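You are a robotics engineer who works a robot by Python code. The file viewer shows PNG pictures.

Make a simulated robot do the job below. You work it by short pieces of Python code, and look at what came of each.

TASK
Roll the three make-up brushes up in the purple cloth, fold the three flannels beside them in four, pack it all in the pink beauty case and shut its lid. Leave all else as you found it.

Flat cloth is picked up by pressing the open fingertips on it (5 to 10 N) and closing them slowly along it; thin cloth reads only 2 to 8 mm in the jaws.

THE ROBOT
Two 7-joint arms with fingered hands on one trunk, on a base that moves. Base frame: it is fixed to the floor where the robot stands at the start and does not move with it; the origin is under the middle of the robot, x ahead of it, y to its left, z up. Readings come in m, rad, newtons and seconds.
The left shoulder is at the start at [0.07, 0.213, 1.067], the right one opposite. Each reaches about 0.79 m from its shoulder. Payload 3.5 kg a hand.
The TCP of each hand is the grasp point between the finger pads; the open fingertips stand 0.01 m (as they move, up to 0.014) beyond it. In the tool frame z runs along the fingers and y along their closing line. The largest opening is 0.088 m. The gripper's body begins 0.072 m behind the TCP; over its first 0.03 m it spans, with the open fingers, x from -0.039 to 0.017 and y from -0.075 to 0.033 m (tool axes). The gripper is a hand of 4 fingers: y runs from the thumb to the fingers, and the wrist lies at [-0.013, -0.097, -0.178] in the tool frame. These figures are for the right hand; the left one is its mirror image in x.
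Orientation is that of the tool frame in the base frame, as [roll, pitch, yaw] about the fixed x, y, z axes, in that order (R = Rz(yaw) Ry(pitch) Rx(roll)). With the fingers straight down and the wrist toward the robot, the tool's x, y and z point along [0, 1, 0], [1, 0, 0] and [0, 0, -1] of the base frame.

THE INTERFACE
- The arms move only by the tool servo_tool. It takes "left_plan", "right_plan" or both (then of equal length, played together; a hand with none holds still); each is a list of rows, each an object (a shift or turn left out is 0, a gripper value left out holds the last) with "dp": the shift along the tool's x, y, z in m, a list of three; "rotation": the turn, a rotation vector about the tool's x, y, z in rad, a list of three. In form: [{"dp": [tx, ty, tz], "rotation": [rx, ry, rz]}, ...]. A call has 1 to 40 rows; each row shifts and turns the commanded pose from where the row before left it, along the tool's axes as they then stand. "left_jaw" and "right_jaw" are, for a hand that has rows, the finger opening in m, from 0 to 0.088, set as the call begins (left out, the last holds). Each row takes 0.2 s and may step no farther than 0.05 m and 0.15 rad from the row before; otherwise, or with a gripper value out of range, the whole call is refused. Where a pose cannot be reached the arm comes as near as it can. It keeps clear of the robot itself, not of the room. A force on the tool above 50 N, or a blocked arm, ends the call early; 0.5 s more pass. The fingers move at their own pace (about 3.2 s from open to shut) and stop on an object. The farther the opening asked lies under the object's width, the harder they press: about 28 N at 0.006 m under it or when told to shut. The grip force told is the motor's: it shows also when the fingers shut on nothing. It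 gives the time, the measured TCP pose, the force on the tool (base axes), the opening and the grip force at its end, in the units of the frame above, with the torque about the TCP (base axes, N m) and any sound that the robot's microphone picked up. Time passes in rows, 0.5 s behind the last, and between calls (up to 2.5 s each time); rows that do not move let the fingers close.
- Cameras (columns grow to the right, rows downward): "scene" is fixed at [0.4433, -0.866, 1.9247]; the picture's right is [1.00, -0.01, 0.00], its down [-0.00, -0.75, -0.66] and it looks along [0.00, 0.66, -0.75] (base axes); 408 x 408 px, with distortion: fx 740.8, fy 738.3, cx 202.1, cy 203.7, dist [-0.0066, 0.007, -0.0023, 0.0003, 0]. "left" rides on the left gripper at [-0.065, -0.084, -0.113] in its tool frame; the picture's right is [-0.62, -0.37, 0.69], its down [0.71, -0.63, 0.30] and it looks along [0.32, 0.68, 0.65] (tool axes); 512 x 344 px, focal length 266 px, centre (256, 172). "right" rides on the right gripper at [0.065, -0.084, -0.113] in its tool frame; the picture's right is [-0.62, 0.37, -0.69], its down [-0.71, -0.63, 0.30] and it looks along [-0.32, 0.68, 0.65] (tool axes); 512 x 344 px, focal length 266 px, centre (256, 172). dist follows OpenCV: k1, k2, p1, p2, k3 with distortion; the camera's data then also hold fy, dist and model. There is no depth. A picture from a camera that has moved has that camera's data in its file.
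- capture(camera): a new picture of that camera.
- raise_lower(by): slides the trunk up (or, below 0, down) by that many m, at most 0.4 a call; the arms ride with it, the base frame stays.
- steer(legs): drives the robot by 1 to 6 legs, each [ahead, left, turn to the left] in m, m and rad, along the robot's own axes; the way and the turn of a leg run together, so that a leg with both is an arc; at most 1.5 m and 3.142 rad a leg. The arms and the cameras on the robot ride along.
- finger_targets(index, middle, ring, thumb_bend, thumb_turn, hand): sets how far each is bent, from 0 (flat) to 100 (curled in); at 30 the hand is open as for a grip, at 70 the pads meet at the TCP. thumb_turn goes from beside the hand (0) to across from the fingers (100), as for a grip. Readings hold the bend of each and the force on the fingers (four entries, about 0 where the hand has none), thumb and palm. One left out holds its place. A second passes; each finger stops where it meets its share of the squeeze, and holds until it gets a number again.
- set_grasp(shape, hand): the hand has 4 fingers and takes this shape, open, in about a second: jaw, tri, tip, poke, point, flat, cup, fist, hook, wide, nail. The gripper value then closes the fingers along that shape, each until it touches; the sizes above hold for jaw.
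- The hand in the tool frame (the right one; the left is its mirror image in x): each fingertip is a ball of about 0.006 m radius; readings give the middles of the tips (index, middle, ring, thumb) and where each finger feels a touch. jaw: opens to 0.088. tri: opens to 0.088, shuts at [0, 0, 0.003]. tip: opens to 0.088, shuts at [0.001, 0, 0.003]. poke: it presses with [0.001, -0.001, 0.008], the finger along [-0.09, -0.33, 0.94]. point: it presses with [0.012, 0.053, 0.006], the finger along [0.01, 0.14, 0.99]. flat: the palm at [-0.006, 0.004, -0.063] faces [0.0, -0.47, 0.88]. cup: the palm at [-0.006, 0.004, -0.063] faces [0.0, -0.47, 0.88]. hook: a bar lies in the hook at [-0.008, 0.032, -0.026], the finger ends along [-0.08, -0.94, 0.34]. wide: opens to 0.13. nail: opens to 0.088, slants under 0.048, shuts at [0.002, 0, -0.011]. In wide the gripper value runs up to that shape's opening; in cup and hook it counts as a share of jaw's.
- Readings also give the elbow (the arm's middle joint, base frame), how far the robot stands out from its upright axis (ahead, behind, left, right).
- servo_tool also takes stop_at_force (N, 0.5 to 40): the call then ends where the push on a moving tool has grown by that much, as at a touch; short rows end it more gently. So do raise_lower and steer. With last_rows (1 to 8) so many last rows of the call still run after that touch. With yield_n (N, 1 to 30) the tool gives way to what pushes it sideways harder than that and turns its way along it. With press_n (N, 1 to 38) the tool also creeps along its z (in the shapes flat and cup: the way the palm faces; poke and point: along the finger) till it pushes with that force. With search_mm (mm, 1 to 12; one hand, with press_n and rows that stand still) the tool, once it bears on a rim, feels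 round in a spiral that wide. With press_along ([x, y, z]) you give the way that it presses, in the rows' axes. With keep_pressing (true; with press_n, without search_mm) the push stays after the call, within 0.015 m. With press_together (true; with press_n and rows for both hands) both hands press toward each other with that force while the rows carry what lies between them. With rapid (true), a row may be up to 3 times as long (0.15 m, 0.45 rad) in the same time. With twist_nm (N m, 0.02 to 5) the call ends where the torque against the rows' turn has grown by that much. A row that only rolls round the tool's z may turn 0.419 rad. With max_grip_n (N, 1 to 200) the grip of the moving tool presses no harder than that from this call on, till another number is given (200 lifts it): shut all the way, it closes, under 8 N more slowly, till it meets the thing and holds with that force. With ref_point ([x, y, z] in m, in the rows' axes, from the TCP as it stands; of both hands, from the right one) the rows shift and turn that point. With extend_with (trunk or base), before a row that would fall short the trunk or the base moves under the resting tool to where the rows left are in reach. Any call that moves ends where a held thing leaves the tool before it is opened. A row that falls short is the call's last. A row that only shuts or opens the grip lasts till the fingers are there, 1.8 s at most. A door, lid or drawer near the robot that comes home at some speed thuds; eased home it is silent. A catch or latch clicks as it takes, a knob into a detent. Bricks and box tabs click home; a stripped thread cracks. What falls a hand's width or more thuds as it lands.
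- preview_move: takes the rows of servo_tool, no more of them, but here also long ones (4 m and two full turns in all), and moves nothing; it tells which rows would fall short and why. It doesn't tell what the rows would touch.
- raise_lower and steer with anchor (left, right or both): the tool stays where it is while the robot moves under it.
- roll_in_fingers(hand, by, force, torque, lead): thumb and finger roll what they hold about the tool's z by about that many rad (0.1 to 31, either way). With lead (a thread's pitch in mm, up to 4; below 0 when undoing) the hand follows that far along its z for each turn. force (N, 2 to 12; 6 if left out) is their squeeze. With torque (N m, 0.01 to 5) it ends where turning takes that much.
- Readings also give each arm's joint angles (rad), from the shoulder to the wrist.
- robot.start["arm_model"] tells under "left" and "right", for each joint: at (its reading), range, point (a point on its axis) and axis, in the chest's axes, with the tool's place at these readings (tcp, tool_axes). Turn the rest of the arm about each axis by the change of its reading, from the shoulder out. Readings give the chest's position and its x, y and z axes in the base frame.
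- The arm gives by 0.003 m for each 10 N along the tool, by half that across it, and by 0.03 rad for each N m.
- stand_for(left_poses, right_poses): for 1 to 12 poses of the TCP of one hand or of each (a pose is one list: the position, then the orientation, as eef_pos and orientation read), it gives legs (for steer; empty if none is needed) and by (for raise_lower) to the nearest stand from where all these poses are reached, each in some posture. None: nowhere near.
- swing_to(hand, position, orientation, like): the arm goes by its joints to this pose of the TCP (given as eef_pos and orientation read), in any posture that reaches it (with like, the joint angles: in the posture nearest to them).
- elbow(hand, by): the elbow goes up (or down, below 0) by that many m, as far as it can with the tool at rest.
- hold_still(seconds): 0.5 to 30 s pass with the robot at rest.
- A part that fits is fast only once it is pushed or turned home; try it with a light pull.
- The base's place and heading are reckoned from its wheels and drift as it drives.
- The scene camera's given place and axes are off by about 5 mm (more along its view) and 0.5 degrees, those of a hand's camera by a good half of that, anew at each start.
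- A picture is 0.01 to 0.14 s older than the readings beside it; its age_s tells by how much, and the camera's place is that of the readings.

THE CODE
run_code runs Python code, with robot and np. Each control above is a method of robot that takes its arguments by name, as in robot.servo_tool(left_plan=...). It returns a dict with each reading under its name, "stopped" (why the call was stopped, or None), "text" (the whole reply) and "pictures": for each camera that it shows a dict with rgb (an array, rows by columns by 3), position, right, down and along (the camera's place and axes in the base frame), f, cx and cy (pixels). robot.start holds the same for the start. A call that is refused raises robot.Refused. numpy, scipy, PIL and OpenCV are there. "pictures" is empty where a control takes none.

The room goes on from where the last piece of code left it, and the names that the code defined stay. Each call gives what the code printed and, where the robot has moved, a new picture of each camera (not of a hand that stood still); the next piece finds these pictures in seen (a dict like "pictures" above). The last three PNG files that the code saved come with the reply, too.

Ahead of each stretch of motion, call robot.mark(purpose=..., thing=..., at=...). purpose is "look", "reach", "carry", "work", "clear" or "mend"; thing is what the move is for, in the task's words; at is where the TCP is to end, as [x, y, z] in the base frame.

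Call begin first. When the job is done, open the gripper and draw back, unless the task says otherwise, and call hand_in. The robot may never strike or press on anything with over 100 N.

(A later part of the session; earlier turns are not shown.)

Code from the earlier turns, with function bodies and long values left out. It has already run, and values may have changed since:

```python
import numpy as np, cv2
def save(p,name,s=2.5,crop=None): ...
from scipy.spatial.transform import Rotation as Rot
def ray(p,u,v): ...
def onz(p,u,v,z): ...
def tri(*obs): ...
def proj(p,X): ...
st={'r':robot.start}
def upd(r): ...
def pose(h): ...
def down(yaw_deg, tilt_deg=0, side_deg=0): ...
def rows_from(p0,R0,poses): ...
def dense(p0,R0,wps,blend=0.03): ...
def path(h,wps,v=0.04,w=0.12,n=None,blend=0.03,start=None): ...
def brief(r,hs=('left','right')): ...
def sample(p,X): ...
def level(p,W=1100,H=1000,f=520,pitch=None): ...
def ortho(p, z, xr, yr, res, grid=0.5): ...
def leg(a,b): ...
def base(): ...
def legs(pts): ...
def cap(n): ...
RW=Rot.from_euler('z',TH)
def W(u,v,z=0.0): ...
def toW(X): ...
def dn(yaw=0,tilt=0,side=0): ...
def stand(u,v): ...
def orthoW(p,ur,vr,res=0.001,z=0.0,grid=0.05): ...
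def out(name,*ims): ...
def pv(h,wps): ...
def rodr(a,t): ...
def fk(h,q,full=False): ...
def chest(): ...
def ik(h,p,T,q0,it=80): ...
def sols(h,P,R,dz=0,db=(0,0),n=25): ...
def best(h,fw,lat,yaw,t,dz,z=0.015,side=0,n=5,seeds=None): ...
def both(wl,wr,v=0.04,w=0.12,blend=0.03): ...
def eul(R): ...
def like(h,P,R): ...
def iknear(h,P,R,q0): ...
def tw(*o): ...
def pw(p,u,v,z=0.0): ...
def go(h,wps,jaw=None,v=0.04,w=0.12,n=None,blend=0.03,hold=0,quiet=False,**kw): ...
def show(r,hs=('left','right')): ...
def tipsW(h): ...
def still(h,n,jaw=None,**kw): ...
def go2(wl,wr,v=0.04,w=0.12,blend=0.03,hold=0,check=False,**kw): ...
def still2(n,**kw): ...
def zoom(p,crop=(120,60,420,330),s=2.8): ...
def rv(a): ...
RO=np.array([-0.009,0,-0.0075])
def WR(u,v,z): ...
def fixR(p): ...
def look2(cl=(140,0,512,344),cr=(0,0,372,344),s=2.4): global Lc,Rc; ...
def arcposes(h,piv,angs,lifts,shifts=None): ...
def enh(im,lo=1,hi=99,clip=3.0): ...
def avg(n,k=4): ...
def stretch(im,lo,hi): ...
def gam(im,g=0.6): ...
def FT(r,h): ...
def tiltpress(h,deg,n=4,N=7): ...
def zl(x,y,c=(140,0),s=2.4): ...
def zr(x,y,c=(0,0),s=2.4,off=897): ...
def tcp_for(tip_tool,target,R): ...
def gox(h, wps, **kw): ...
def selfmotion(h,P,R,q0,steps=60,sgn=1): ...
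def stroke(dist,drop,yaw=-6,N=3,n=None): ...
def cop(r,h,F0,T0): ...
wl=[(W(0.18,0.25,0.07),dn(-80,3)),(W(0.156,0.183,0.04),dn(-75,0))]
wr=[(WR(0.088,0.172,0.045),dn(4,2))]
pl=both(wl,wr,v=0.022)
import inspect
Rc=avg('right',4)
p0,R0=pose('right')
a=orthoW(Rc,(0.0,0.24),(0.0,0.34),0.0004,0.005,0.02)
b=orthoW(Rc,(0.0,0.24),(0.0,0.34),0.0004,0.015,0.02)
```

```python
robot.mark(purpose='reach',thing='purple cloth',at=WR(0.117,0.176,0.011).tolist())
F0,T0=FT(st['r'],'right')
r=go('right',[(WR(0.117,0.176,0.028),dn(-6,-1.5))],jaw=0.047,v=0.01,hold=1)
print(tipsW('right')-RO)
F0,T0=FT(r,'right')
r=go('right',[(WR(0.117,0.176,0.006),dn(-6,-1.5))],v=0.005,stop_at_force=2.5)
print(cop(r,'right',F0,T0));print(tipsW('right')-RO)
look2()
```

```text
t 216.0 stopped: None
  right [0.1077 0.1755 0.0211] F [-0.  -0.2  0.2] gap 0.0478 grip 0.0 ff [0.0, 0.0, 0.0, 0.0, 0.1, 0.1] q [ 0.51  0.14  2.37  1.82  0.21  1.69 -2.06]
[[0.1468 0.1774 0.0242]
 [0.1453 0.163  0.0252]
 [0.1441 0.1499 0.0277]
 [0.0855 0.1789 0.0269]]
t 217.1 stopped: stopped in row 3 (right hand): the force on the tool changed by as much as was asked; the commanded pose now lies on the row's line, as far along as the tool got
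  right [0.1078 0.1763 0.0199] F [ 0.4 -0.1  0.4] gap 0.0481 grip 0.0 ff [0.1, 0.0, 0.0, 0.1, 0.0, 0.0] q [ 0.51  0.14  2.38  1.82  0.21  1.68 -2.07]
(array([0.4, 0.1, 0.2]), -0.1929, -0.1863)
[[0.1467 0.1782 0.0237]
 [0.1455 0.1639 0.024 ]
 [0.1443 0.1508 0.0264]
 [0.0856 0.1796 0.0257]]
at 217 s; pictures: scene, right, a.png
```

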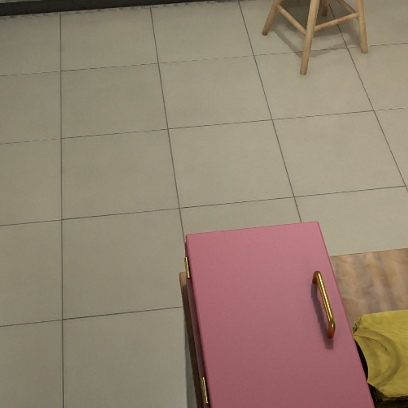

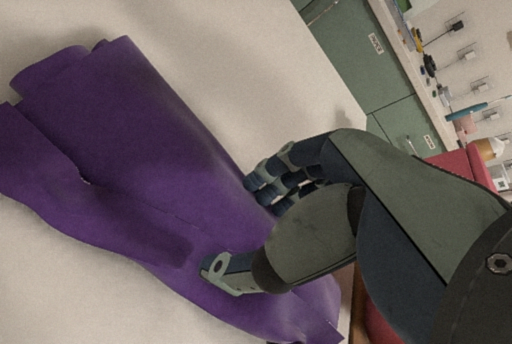

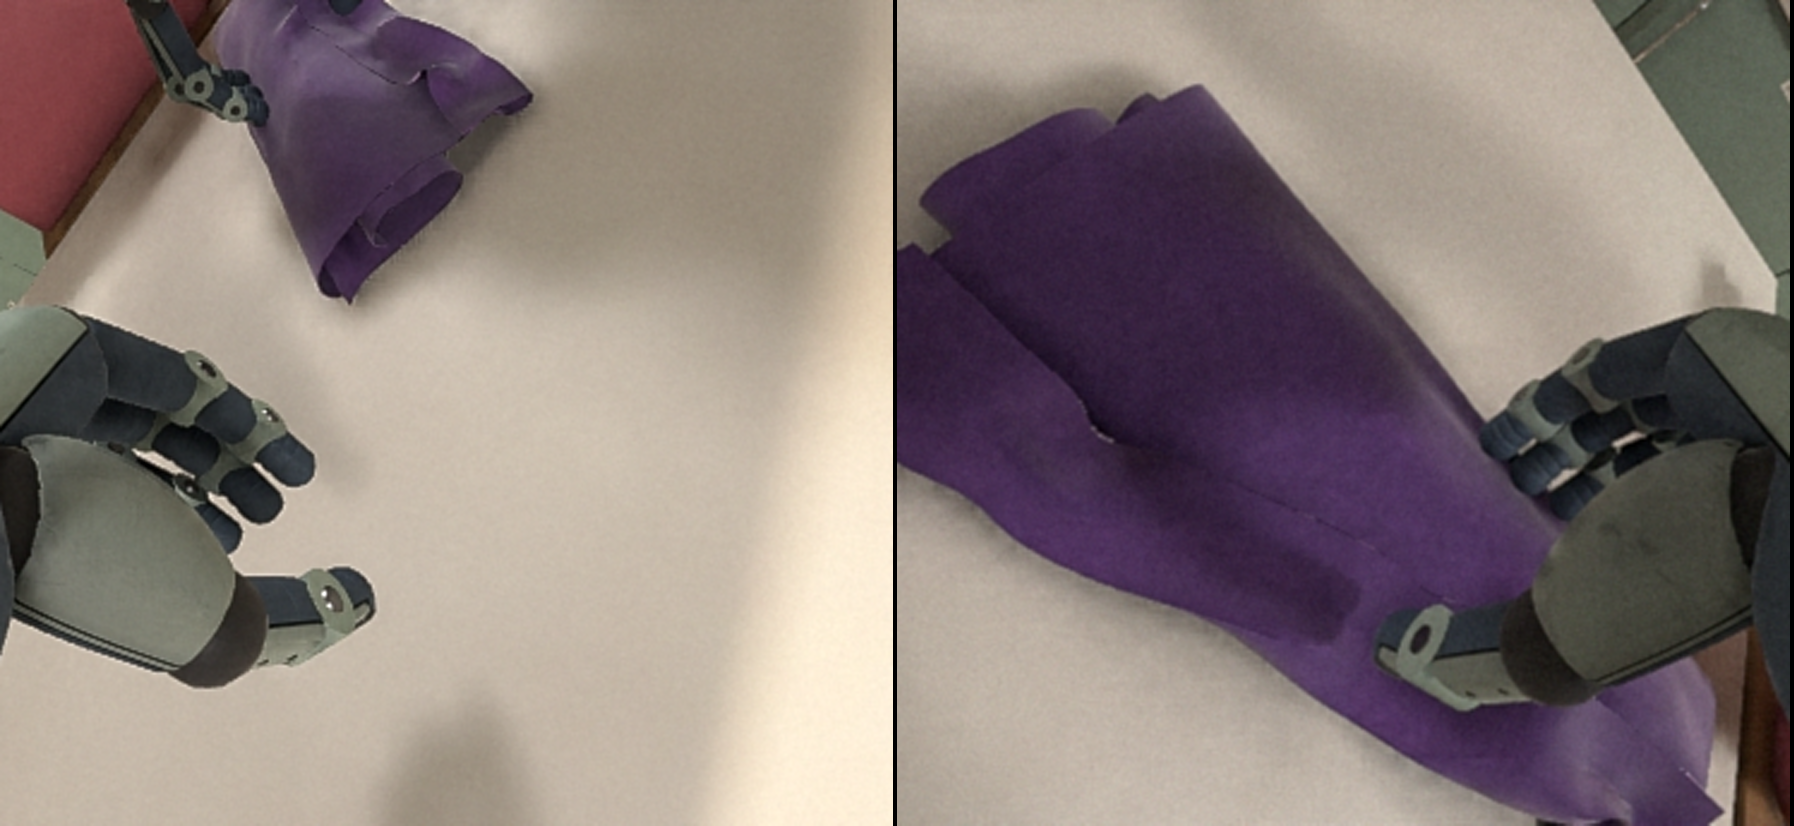

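```python
Rc=avg('right',6);Lc=avg('left',6)
out('a.png',gam(zoom(Lc,(200,0,380,140),5.2)),gam(zoom(Rc,(130,130,330,320),4.5)))
r=st['r'];print({k:r[k] for k in r if k.startswith('right') })
```

```text
{'right_eef_pos': [0.7321, -0.5934, 0.8629], 'right_orientation': [-3.117, 0.0, -1.554], 'right_force': [-0.4, 0.0, 0.4], 'right_ft_torque': [0.03, 0.0, 0.0], 'right_finger_gap': 0.0481, 'right_gripper_force': 0.0, 'right_shape': 'wide', 'right_bend': [48.0, 48.0, 49.0, 47.0, 100.0], 'right_finger forces': [0.1, 0.0, 0.0, 0.1, 0.0, 0.0], 'right_fingertips': [[0.0052, 0.0295, 0.003], [-0.0092, 0.0299, 0.0027], [-0.0223, 0.0301, 0.0003], [-0.0001, -0.0314, 0.0025]], 'right_joint angles': [0.506, 0.143, 2.375, 1.817, 0.209, 1.682, -2.066], 'right_elbow': [0.9671, -0.342, 0.9372], "right joints allow a turn about the tool's z of": [0.524, -0.175], 'right_mean force': [-0.35, 0.23, 4.53], 'right_touch': [None, [-0.0068, 0.0628, 0.0054], None, None], 'right hand out of reach, approached as far as the arm can': 'row 10 (row 10: joint 2, 5 at its end (1 is at the shoulder); short by 0.004 m and 0.017 rad)'}
at 217 s; pictures: a.png
```

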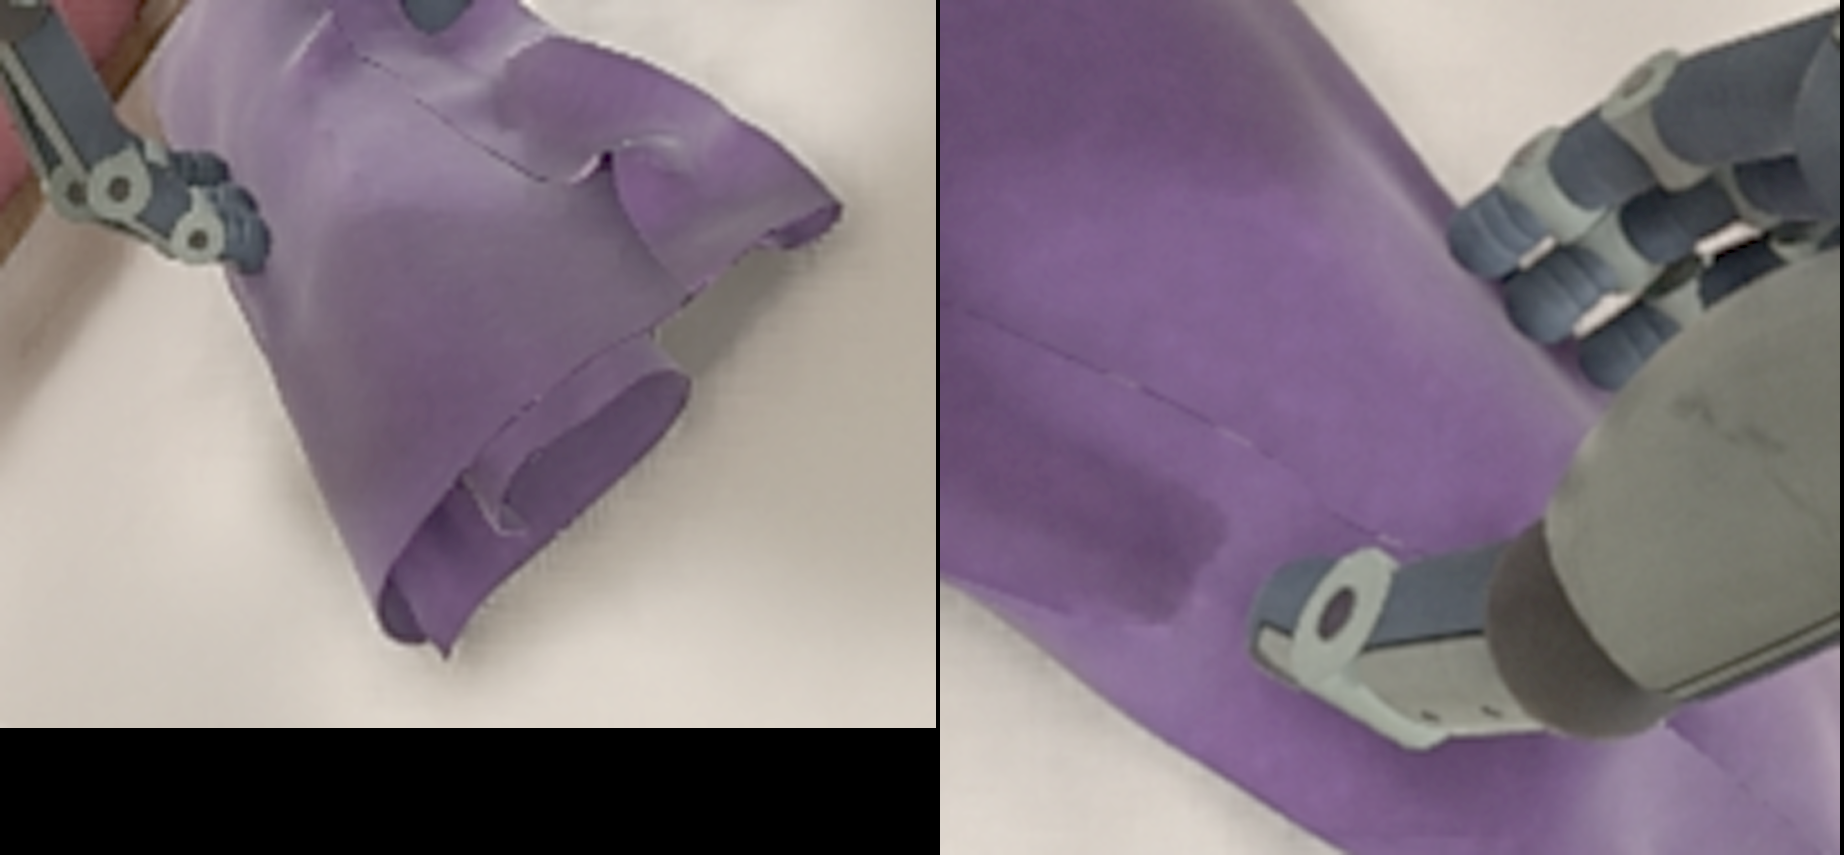

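```python
robot.mark(purpose='work',thing='purple cloth',at=WR(0.117,0.176,0.012).tolist())
r=still('right',6,press_n=4)
print(cop(r,'right',F0,T0));print(tipsW('right')-RO)
look2()
```

```text
t 218.5 stopped: None
  right [0.1082 0.176  0.0175] F [ 0.9 -0.4  3.5] gap 0.0481 grip 0.0 ff [0.0, 0.0, 0.1, 0.0, 0.1, 0.0] q [ 0.51  0.15  2.37  1.81  0.21  1.67 -2.06]
(array([ 0.9, -0.2,  3.3]), 0.0269, -0.0092)
[[0.1466 0.179  0.0222]
 [0.1459 0.1637 0.0217]
 [0.1448 0.1507 0.0241]
 [0.0859 0.1792 0.0231]]
at 218 s; pictures: scene, a.png
```

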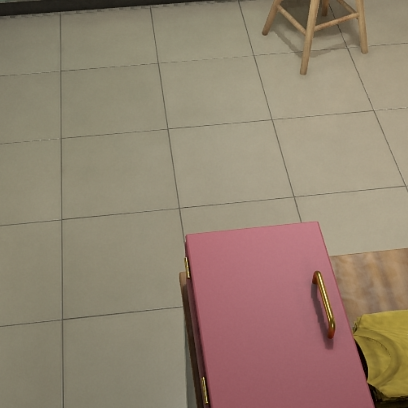

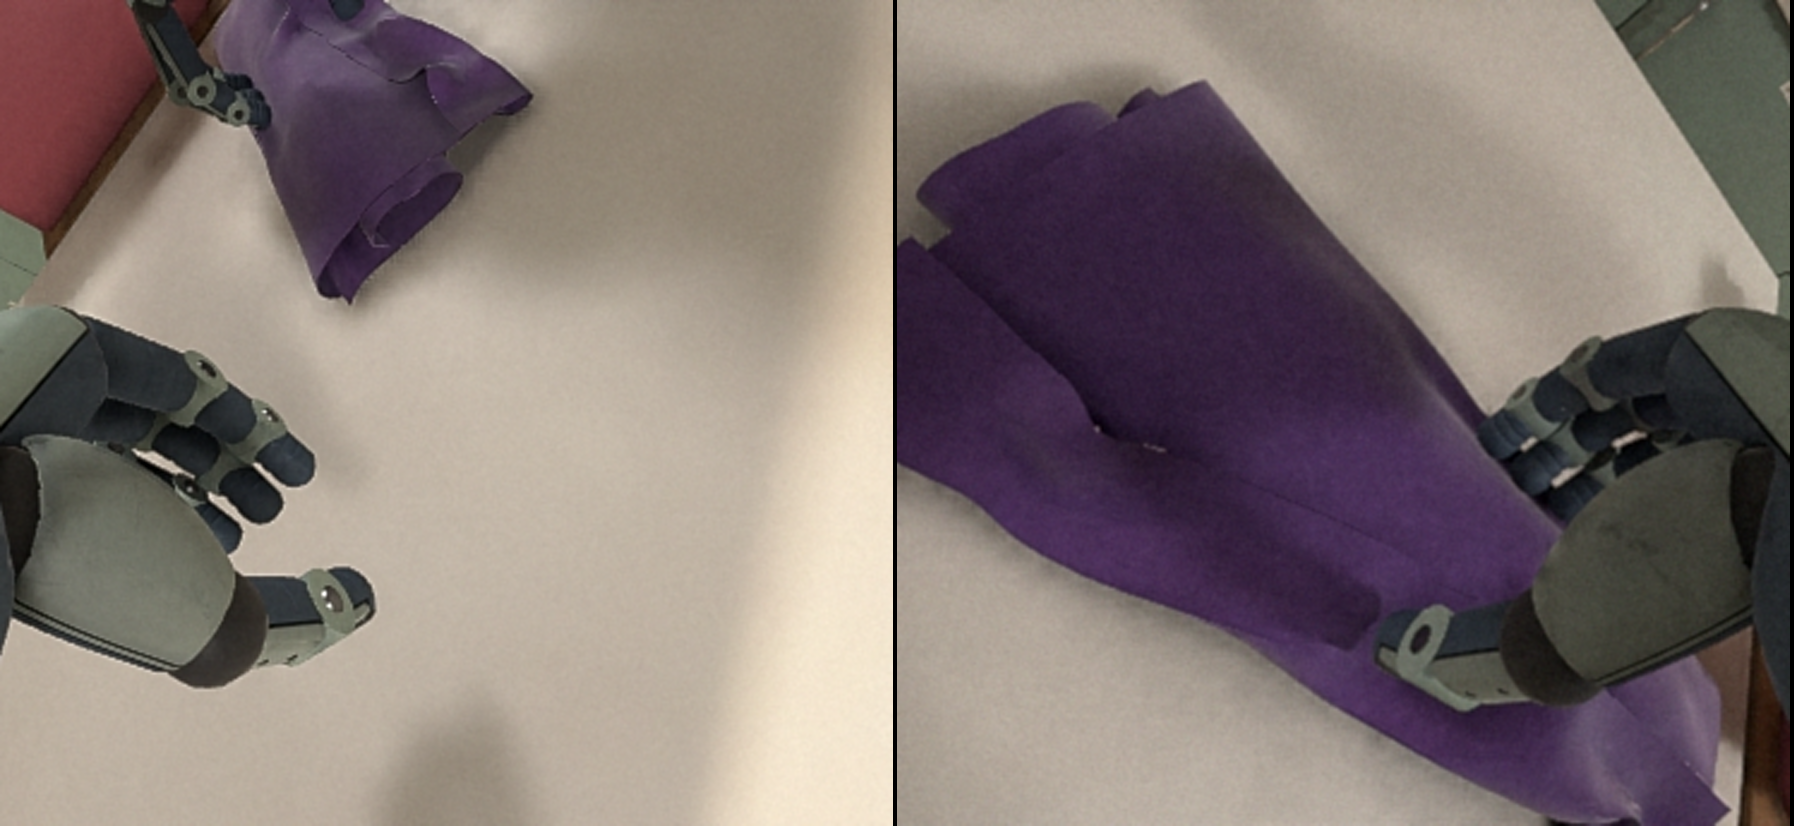

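```python
tips=np.array(st['r']['right_fingertips'])
ref=tips[1].tolist()
rows=[{'rotation':[-np.radians(a),0,0]} for a in (3,4,3,1.5,1,1)]+[{'dp':[0,0,0]}]*2
R1=pose('right')[1]*Rot.from_rotvec([-np.radians(13.5),0,0]);print((RW.inv()*R1).as_matrix().round(2))
print(robot.preview_move(right_plan=rows)['text'][:200])
r=upd(robot.servo_tool(right_plan=rows,press_n=4,ref_point=ref));show(r,['right'])
print(cop(r,'right',F0,T0));print(tipsW('right')-RO)
look2()
```

```text
[[ 0.11  0.97  0.21]
 [ 0.99 -0.1  -0.02]
 [-0.    0.21 -0.98]]
every row is in reach
right fingertips at the last pose, as now bent (base frame): [[0.703, -0.599, 0.862], [0.702, -0.584, 0.862], [0.702, -0.57, 0.865], [0.762, -0.592, 0.85]]
t 220.6 stopped: None
  right [0.1083 0.1756 0.0102] F [0.6 0.1 3.6] gap 0.0462 grip 0.0 ff [0.0, 0.0, 0.0, 0.0, 0.0, 0.0] q [ 0.76  0.38  1.88  1.88  0.14  1.57 -1.66]
(array([0.6, 0.3, 3.4]), 0.003, -0.0103)
[[0.1468 0.1768 0.0205]
 [0.1459 0.1633 0.0213]
 [0.1442 0.1503 0.0236]
 [0.0885 0.1787 0.0092]]
at 221 s; pictures: scene, right, a.png
```

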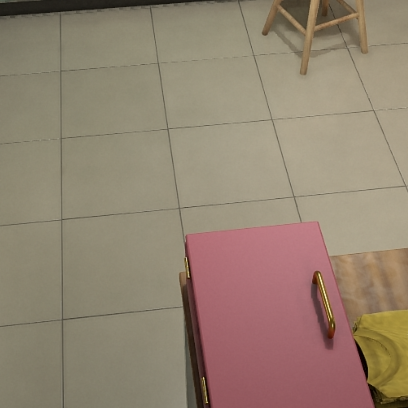

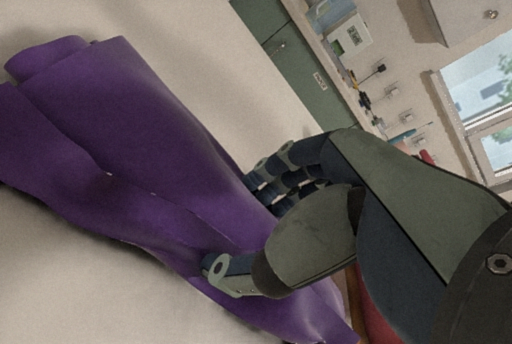

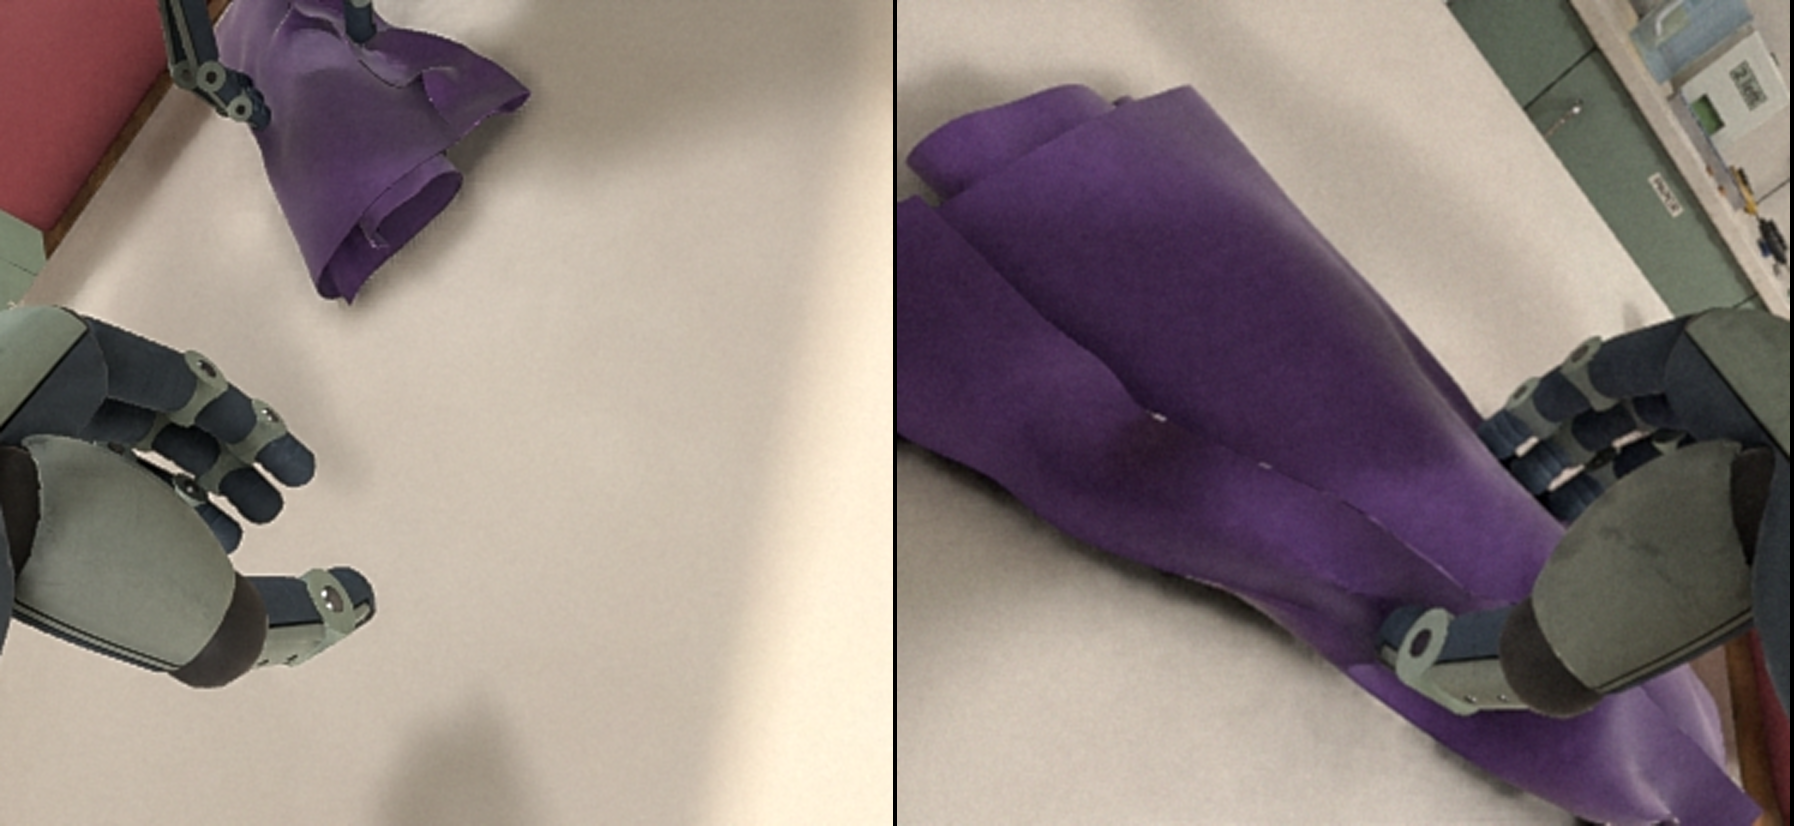

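```python
def spread_rows(d0,d1,dz,n):
    # keep the fingers' place and the thumb's height while the tips' distance grows from d0 to d1
    p0,R0=pose('right');t0=np.arcsin(dz/d0);Pf=p0+R0.apply([0,d0/2,0.003]);o=[]
    for k in range(1,n+1):
        dd=d0+(d1-d0)*k/n;R=R0*Rot.from_rotvec([t0-np.arcsin(dz/dd),0,0])
        o.append((Pf-R.apply([0,dd/2,0.003]),R))
    return rows_from(p0,R0,o)
rows=spread_rows(0.059,0.097,0.012,7)+[{'dp':[0,0,0]}]
r=upd(robot.servo_tool(right_plan=rows,right_jaw=0.085,press_n=4));show(r,['right'])
print(cop(r,'right',F0,T0));print(tipsW('right')-RO)
look2()
```

```text
t 222.8 stopped: None
  right [0.0894 0.1788 0.007 ] F [-0.5  0.1  6.1] gap 0.0605 grip 1.4 ff [0.0, 0.0, 0.0, 0.0, 0.2, 0.0] q [ 0.63  0.33  2.04  1.91  0.15  1.62 -1.77]
(array([-0.5,  0.3,  5.9]), -0.0504, 0.0009)
[[0.1281 0.1799 0.0147]
 [0.1241 0.1675 0.0149]
 [0.1212 0.1538 0.0178]
 [0.0507 0.184  0.0071]]
at 223 s; pictures: scene, right, a.png
```

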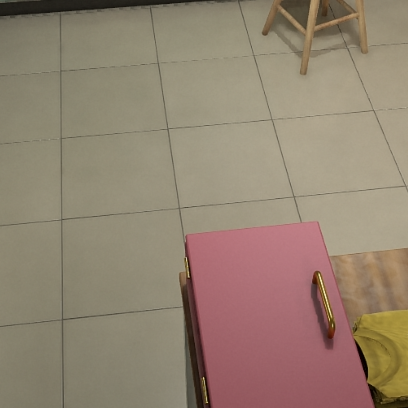

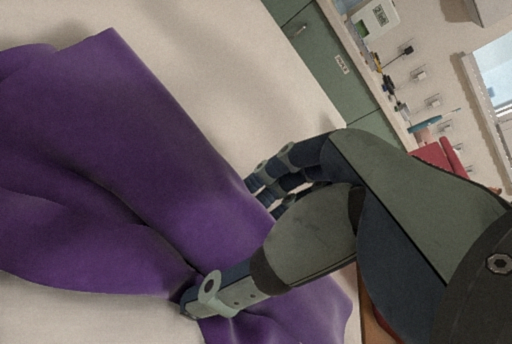

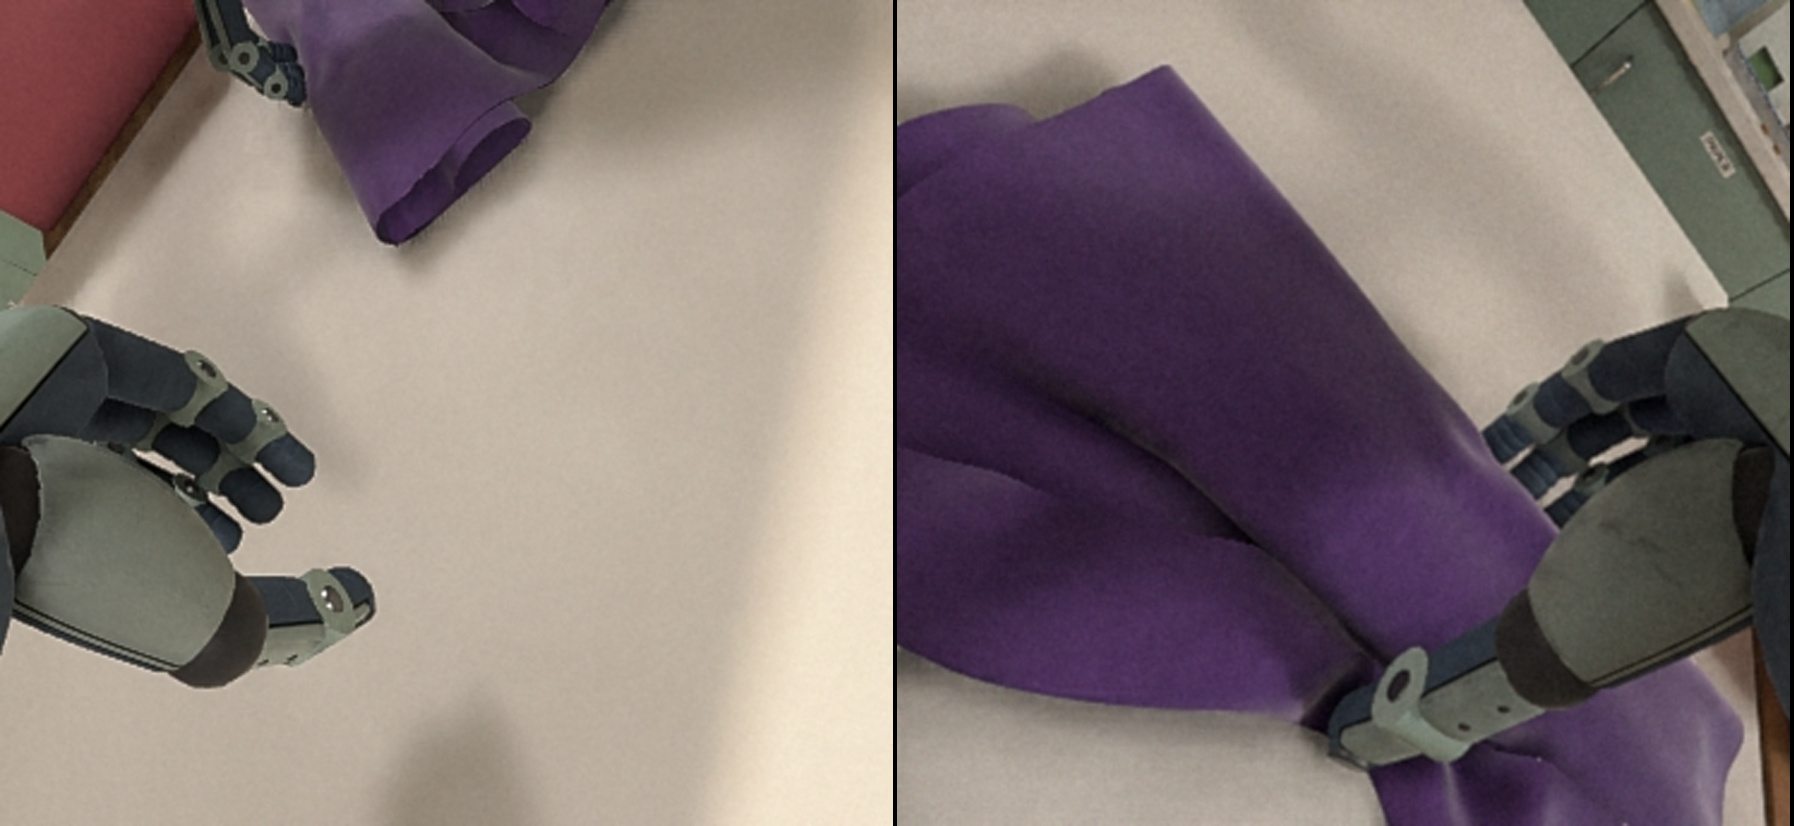

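```python
Rc=avg('right',6);Lc=avg('left',6)
out('a.png',gam(zoom(Lc,(220,0,420,130),4.2)),gam(zoom(Rc,(0,0,372,344),2.8)))
a=orthoW(Rc,(-0.02,0.20),(0.0,0.34),0.0004,0.008,0.02)
b=orthoW(Lc,(-0.02,0.20),(0.0,0.34),0.0004,0.008,0.02)
out('b.png',gam(a),gam(b))
print(st['r']['right_bend'],st['r']['right_fingertips'])
```

```text
[50.0, 51.0, 53.0, 35.0, 98.0] [[0.0043, 0.0292, 0.0034], [-0.0084, 0.0266, 0.0028], [-0.0224, 0.0256, -0.0003], [-0.0001, -0.0485, 0.0016]]
at 223 s; pictures: a.png, b.png
```

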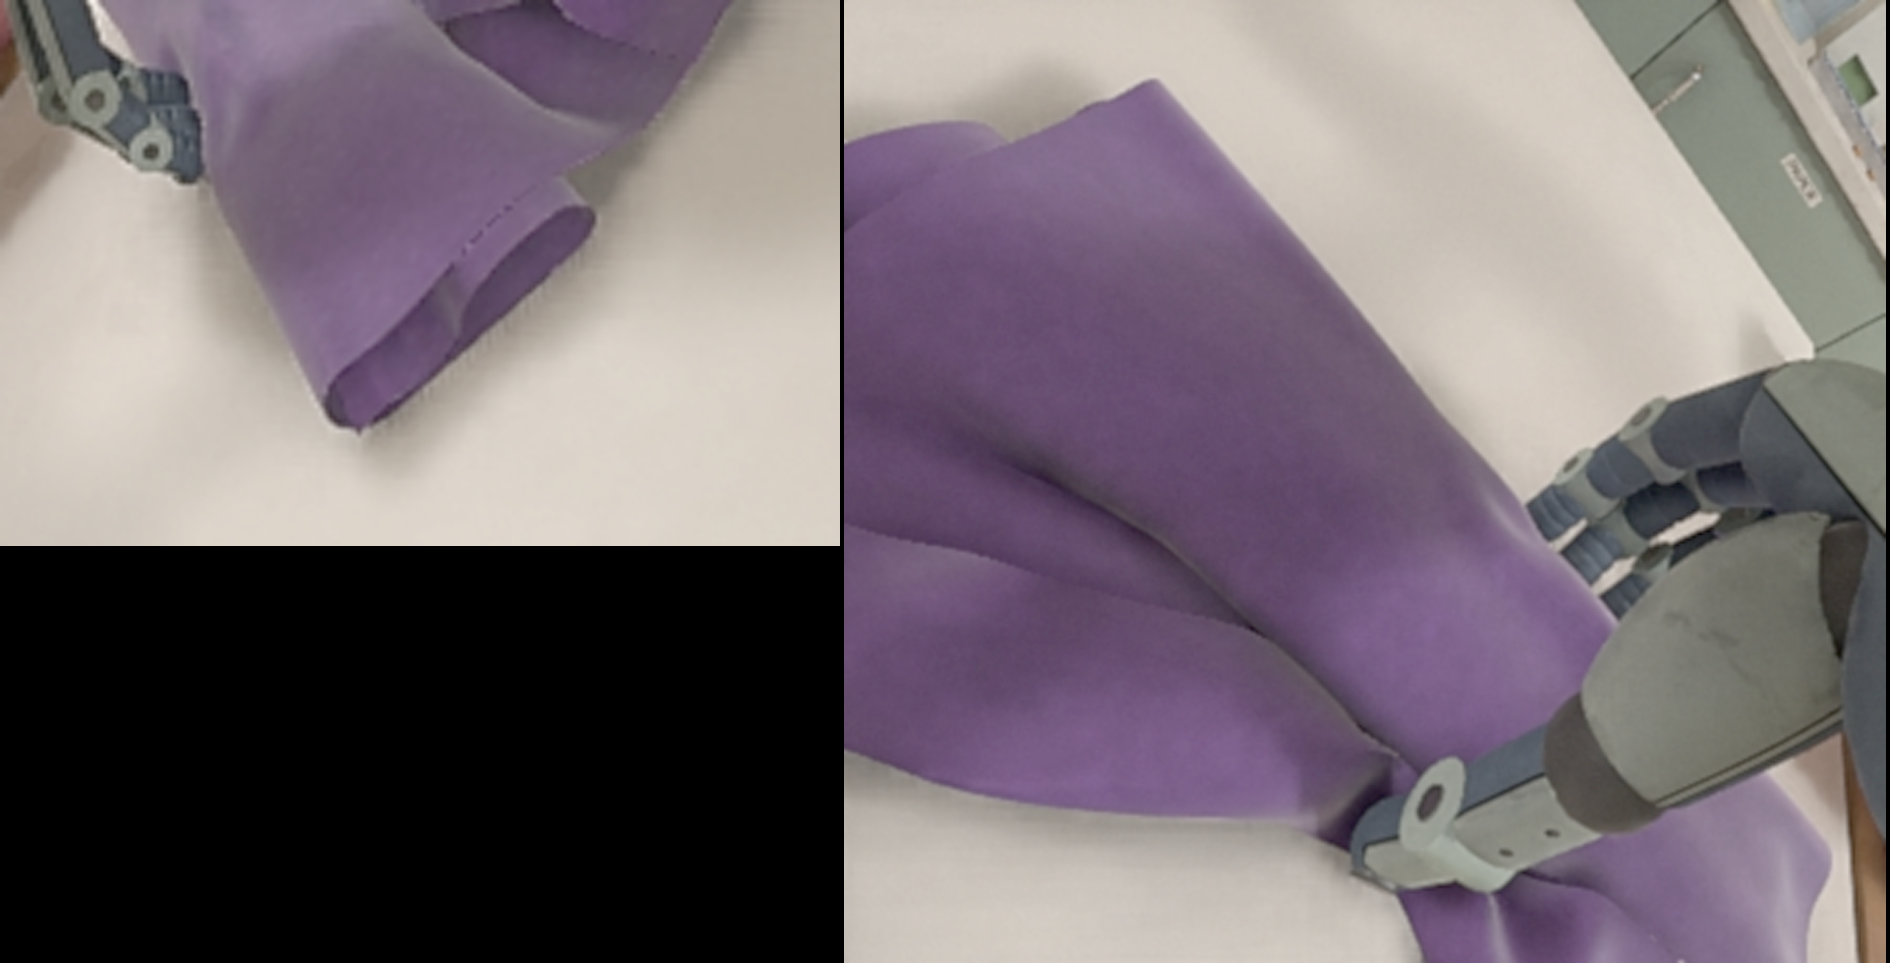

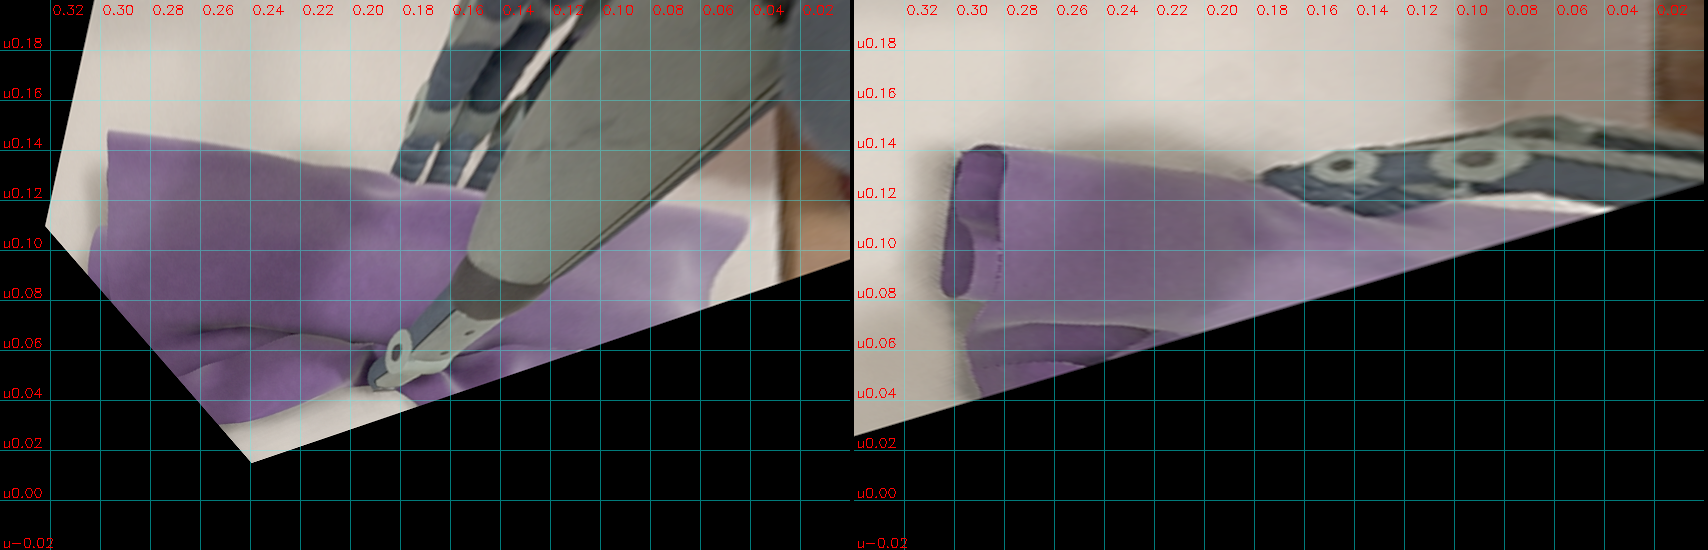

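```python
robot.mark(purpose='reach',thing='purple cloth',at=WR(0.096,0.176,0.04).tolist())
r=gox('right',[(WR(0.094,0.178,0.024),dn(-6,4)),(WR(0.094,0.176,0.04),dn(-6,2))],v=0.012,hold=2)
print(tipsW('right')-RO,st['r']['right_bend'])
Rc=avg('right',4);Lc=avg('left',4)
out('a.png',gam(zoom(Lc,(220,0,420,130),4.2)),gam(zoom(Rc,(0,0,372,344),2.8)))
a=orthoW(Rc,(-0.02,0.20),(0.0,0.34),0.0004,0.008,0.02)
out('b.png',gam(a))
```

```text
t 225.0 stopped: None
  right [0.0852 0.1754 0.0299] F [ 0.1 -0.1 -0.4] gap 0.0813 grip 0.0 ff [0.1, 0.0, 0.0, 0.0, 0.0, 0.0] q [ 0.53  0.23  2.25  1.95  0.17  1.72 -1.98]
[[0.1409 0.1759 0.0353]
 [0.1413 0.1614 0.0365]
 [0.1407 0.1479 0.0395]
 [0.0455 0.1804 0.0328]] [32.0, 31.0, 32.0, 34.0, 98.0]
at 225 s; pictures: scene, right, a.png, b.png
```

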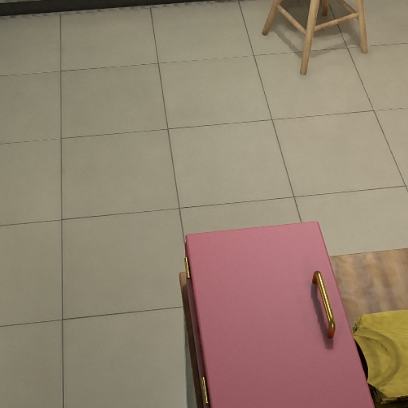

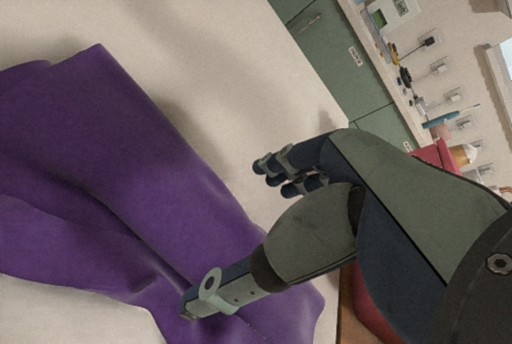

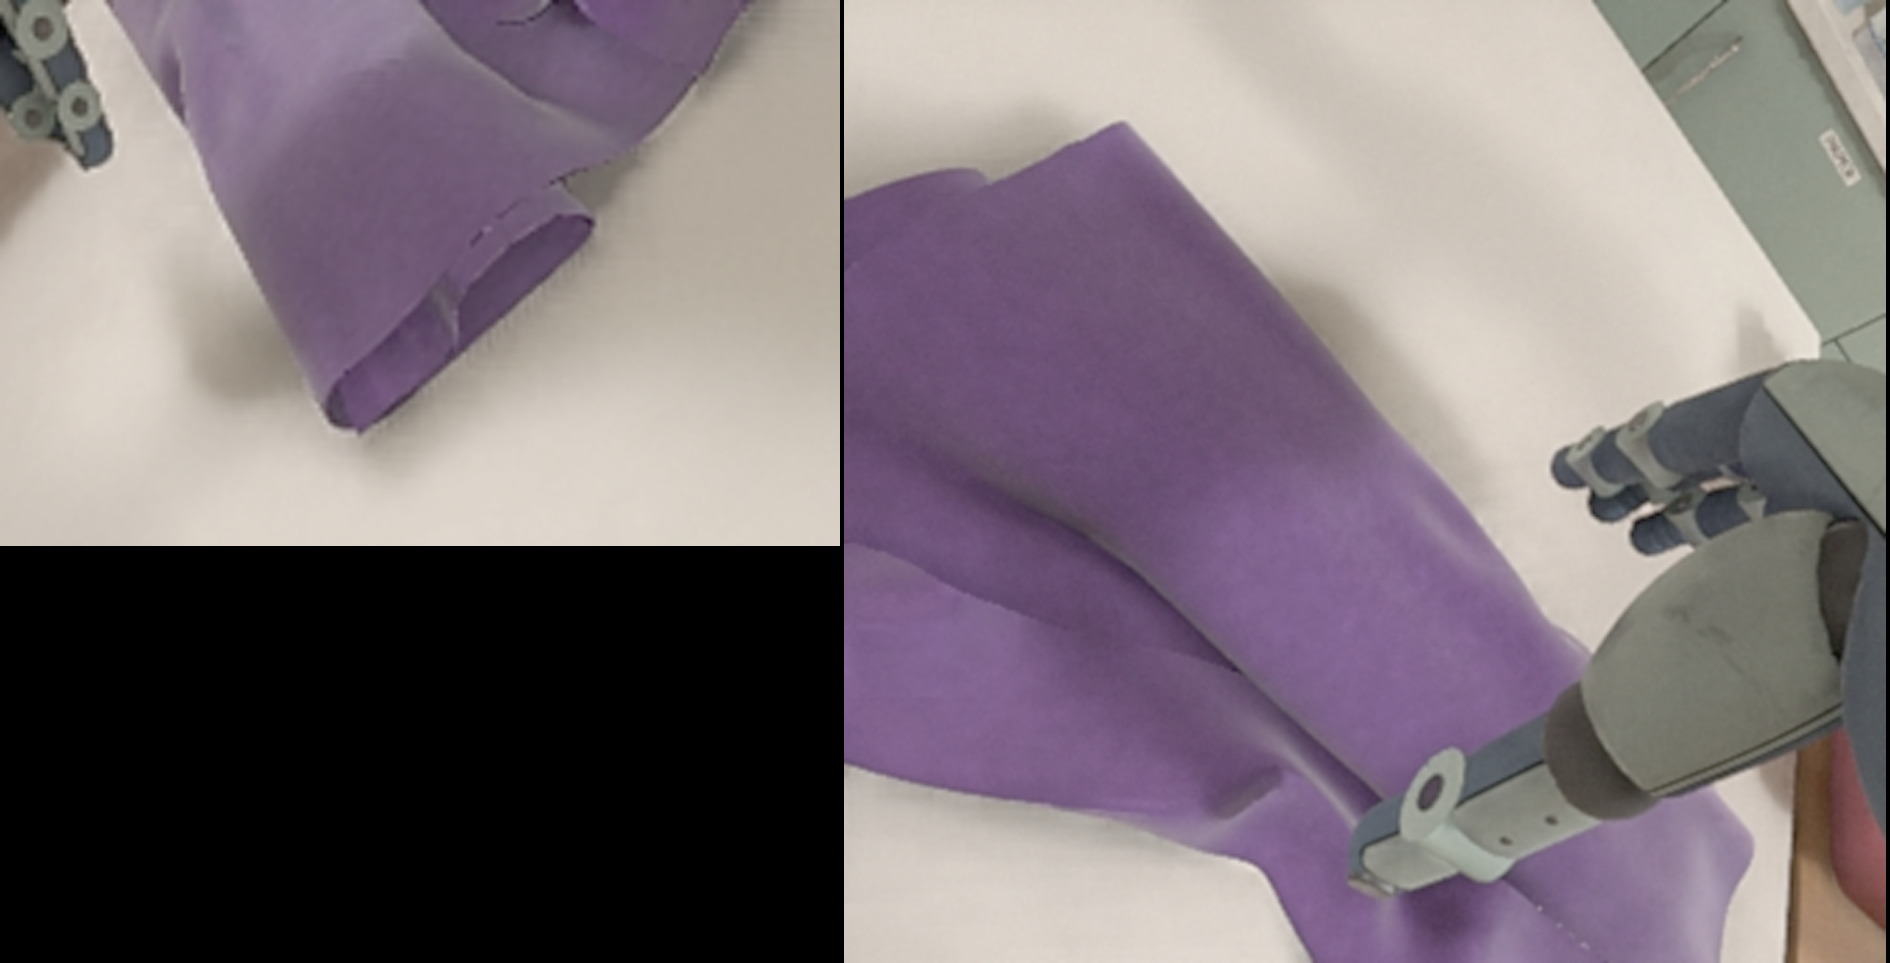

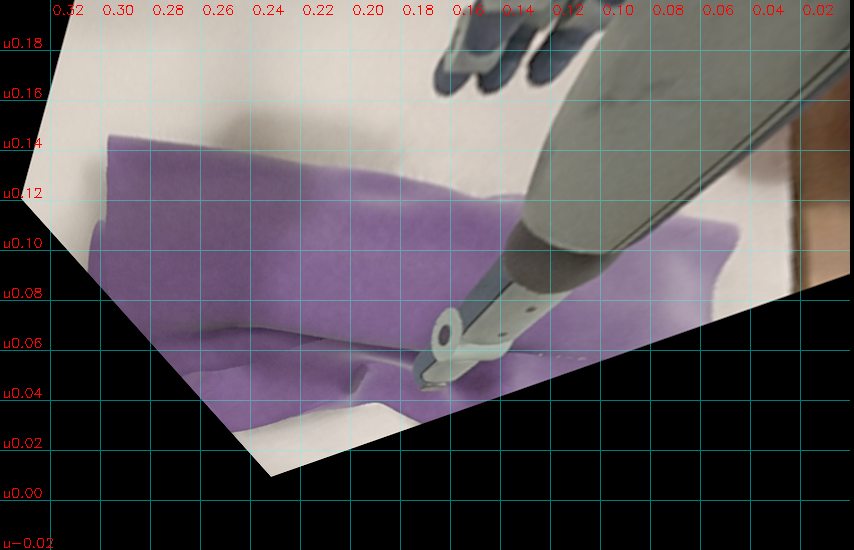

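```python
F0,T0=FT(st['r'],'right')
robot.mark(purpose='reach',thing='roll of brushes',at=WR(0.094,0.176,0.009).tolist())
r=go('right',[(WR(0.094,0.176,0.026),dn(-8,0))],jaw=0.068,v=0.01,hold=1)
print(tipsW('right')-RO)
r=go('right',[(WR(0.094,0.176,0.007),dn(-8,0))],v=0.005,stop_at_force=4)
print(cop(r,'right',F0,T0));print(tipsW('right')-RO)
look2()
```

```text
t 226.8 stopped: None
  right [0.0854 0.1748 0.0184] F [ 0.5  0.4 -0.2] gap 0.0716 grip 0.1 ff [0.1, 0.0, 0.0, 0.0, 0.0, 0.0] q [ 0.5   0.21  2.27  1.9   0.15  1.73 -1.99]
[[0.1337 0.1738 0.0207]
 [0.1314 0.1606 0.023 ]
 [0.1319 0.1462 0.0254]
 [0.0563 0.1798 0.023 ]]
t 228.5 stopped: stopped in row 6 (right hand): the force on the tool changed by as much as was asked; the commanded pose now lies on the row's line, as far along as the tool got
  right [0.0846 0.1759 0.0042] F [0.1 0.2 0.1] gap 0.0678 grip 9.1 ff [0.0, 0.0, 0.1, 0.1, 0.1, 0.0] q [ 0.51  0.23  2.22  1.88  0.15  1.69 -1.94]
(array([0. , 0.3, 0.5]), -0.0901, -0.0747)
[[0.1368 0.175  0.0085]
 [0.1307 0.1616 0.0091]
 [0.1297 0.1479 0.0115]
 [0.0549 0.182  0.011 ]]
at 229 s; pictures: scene, right, a.png
```

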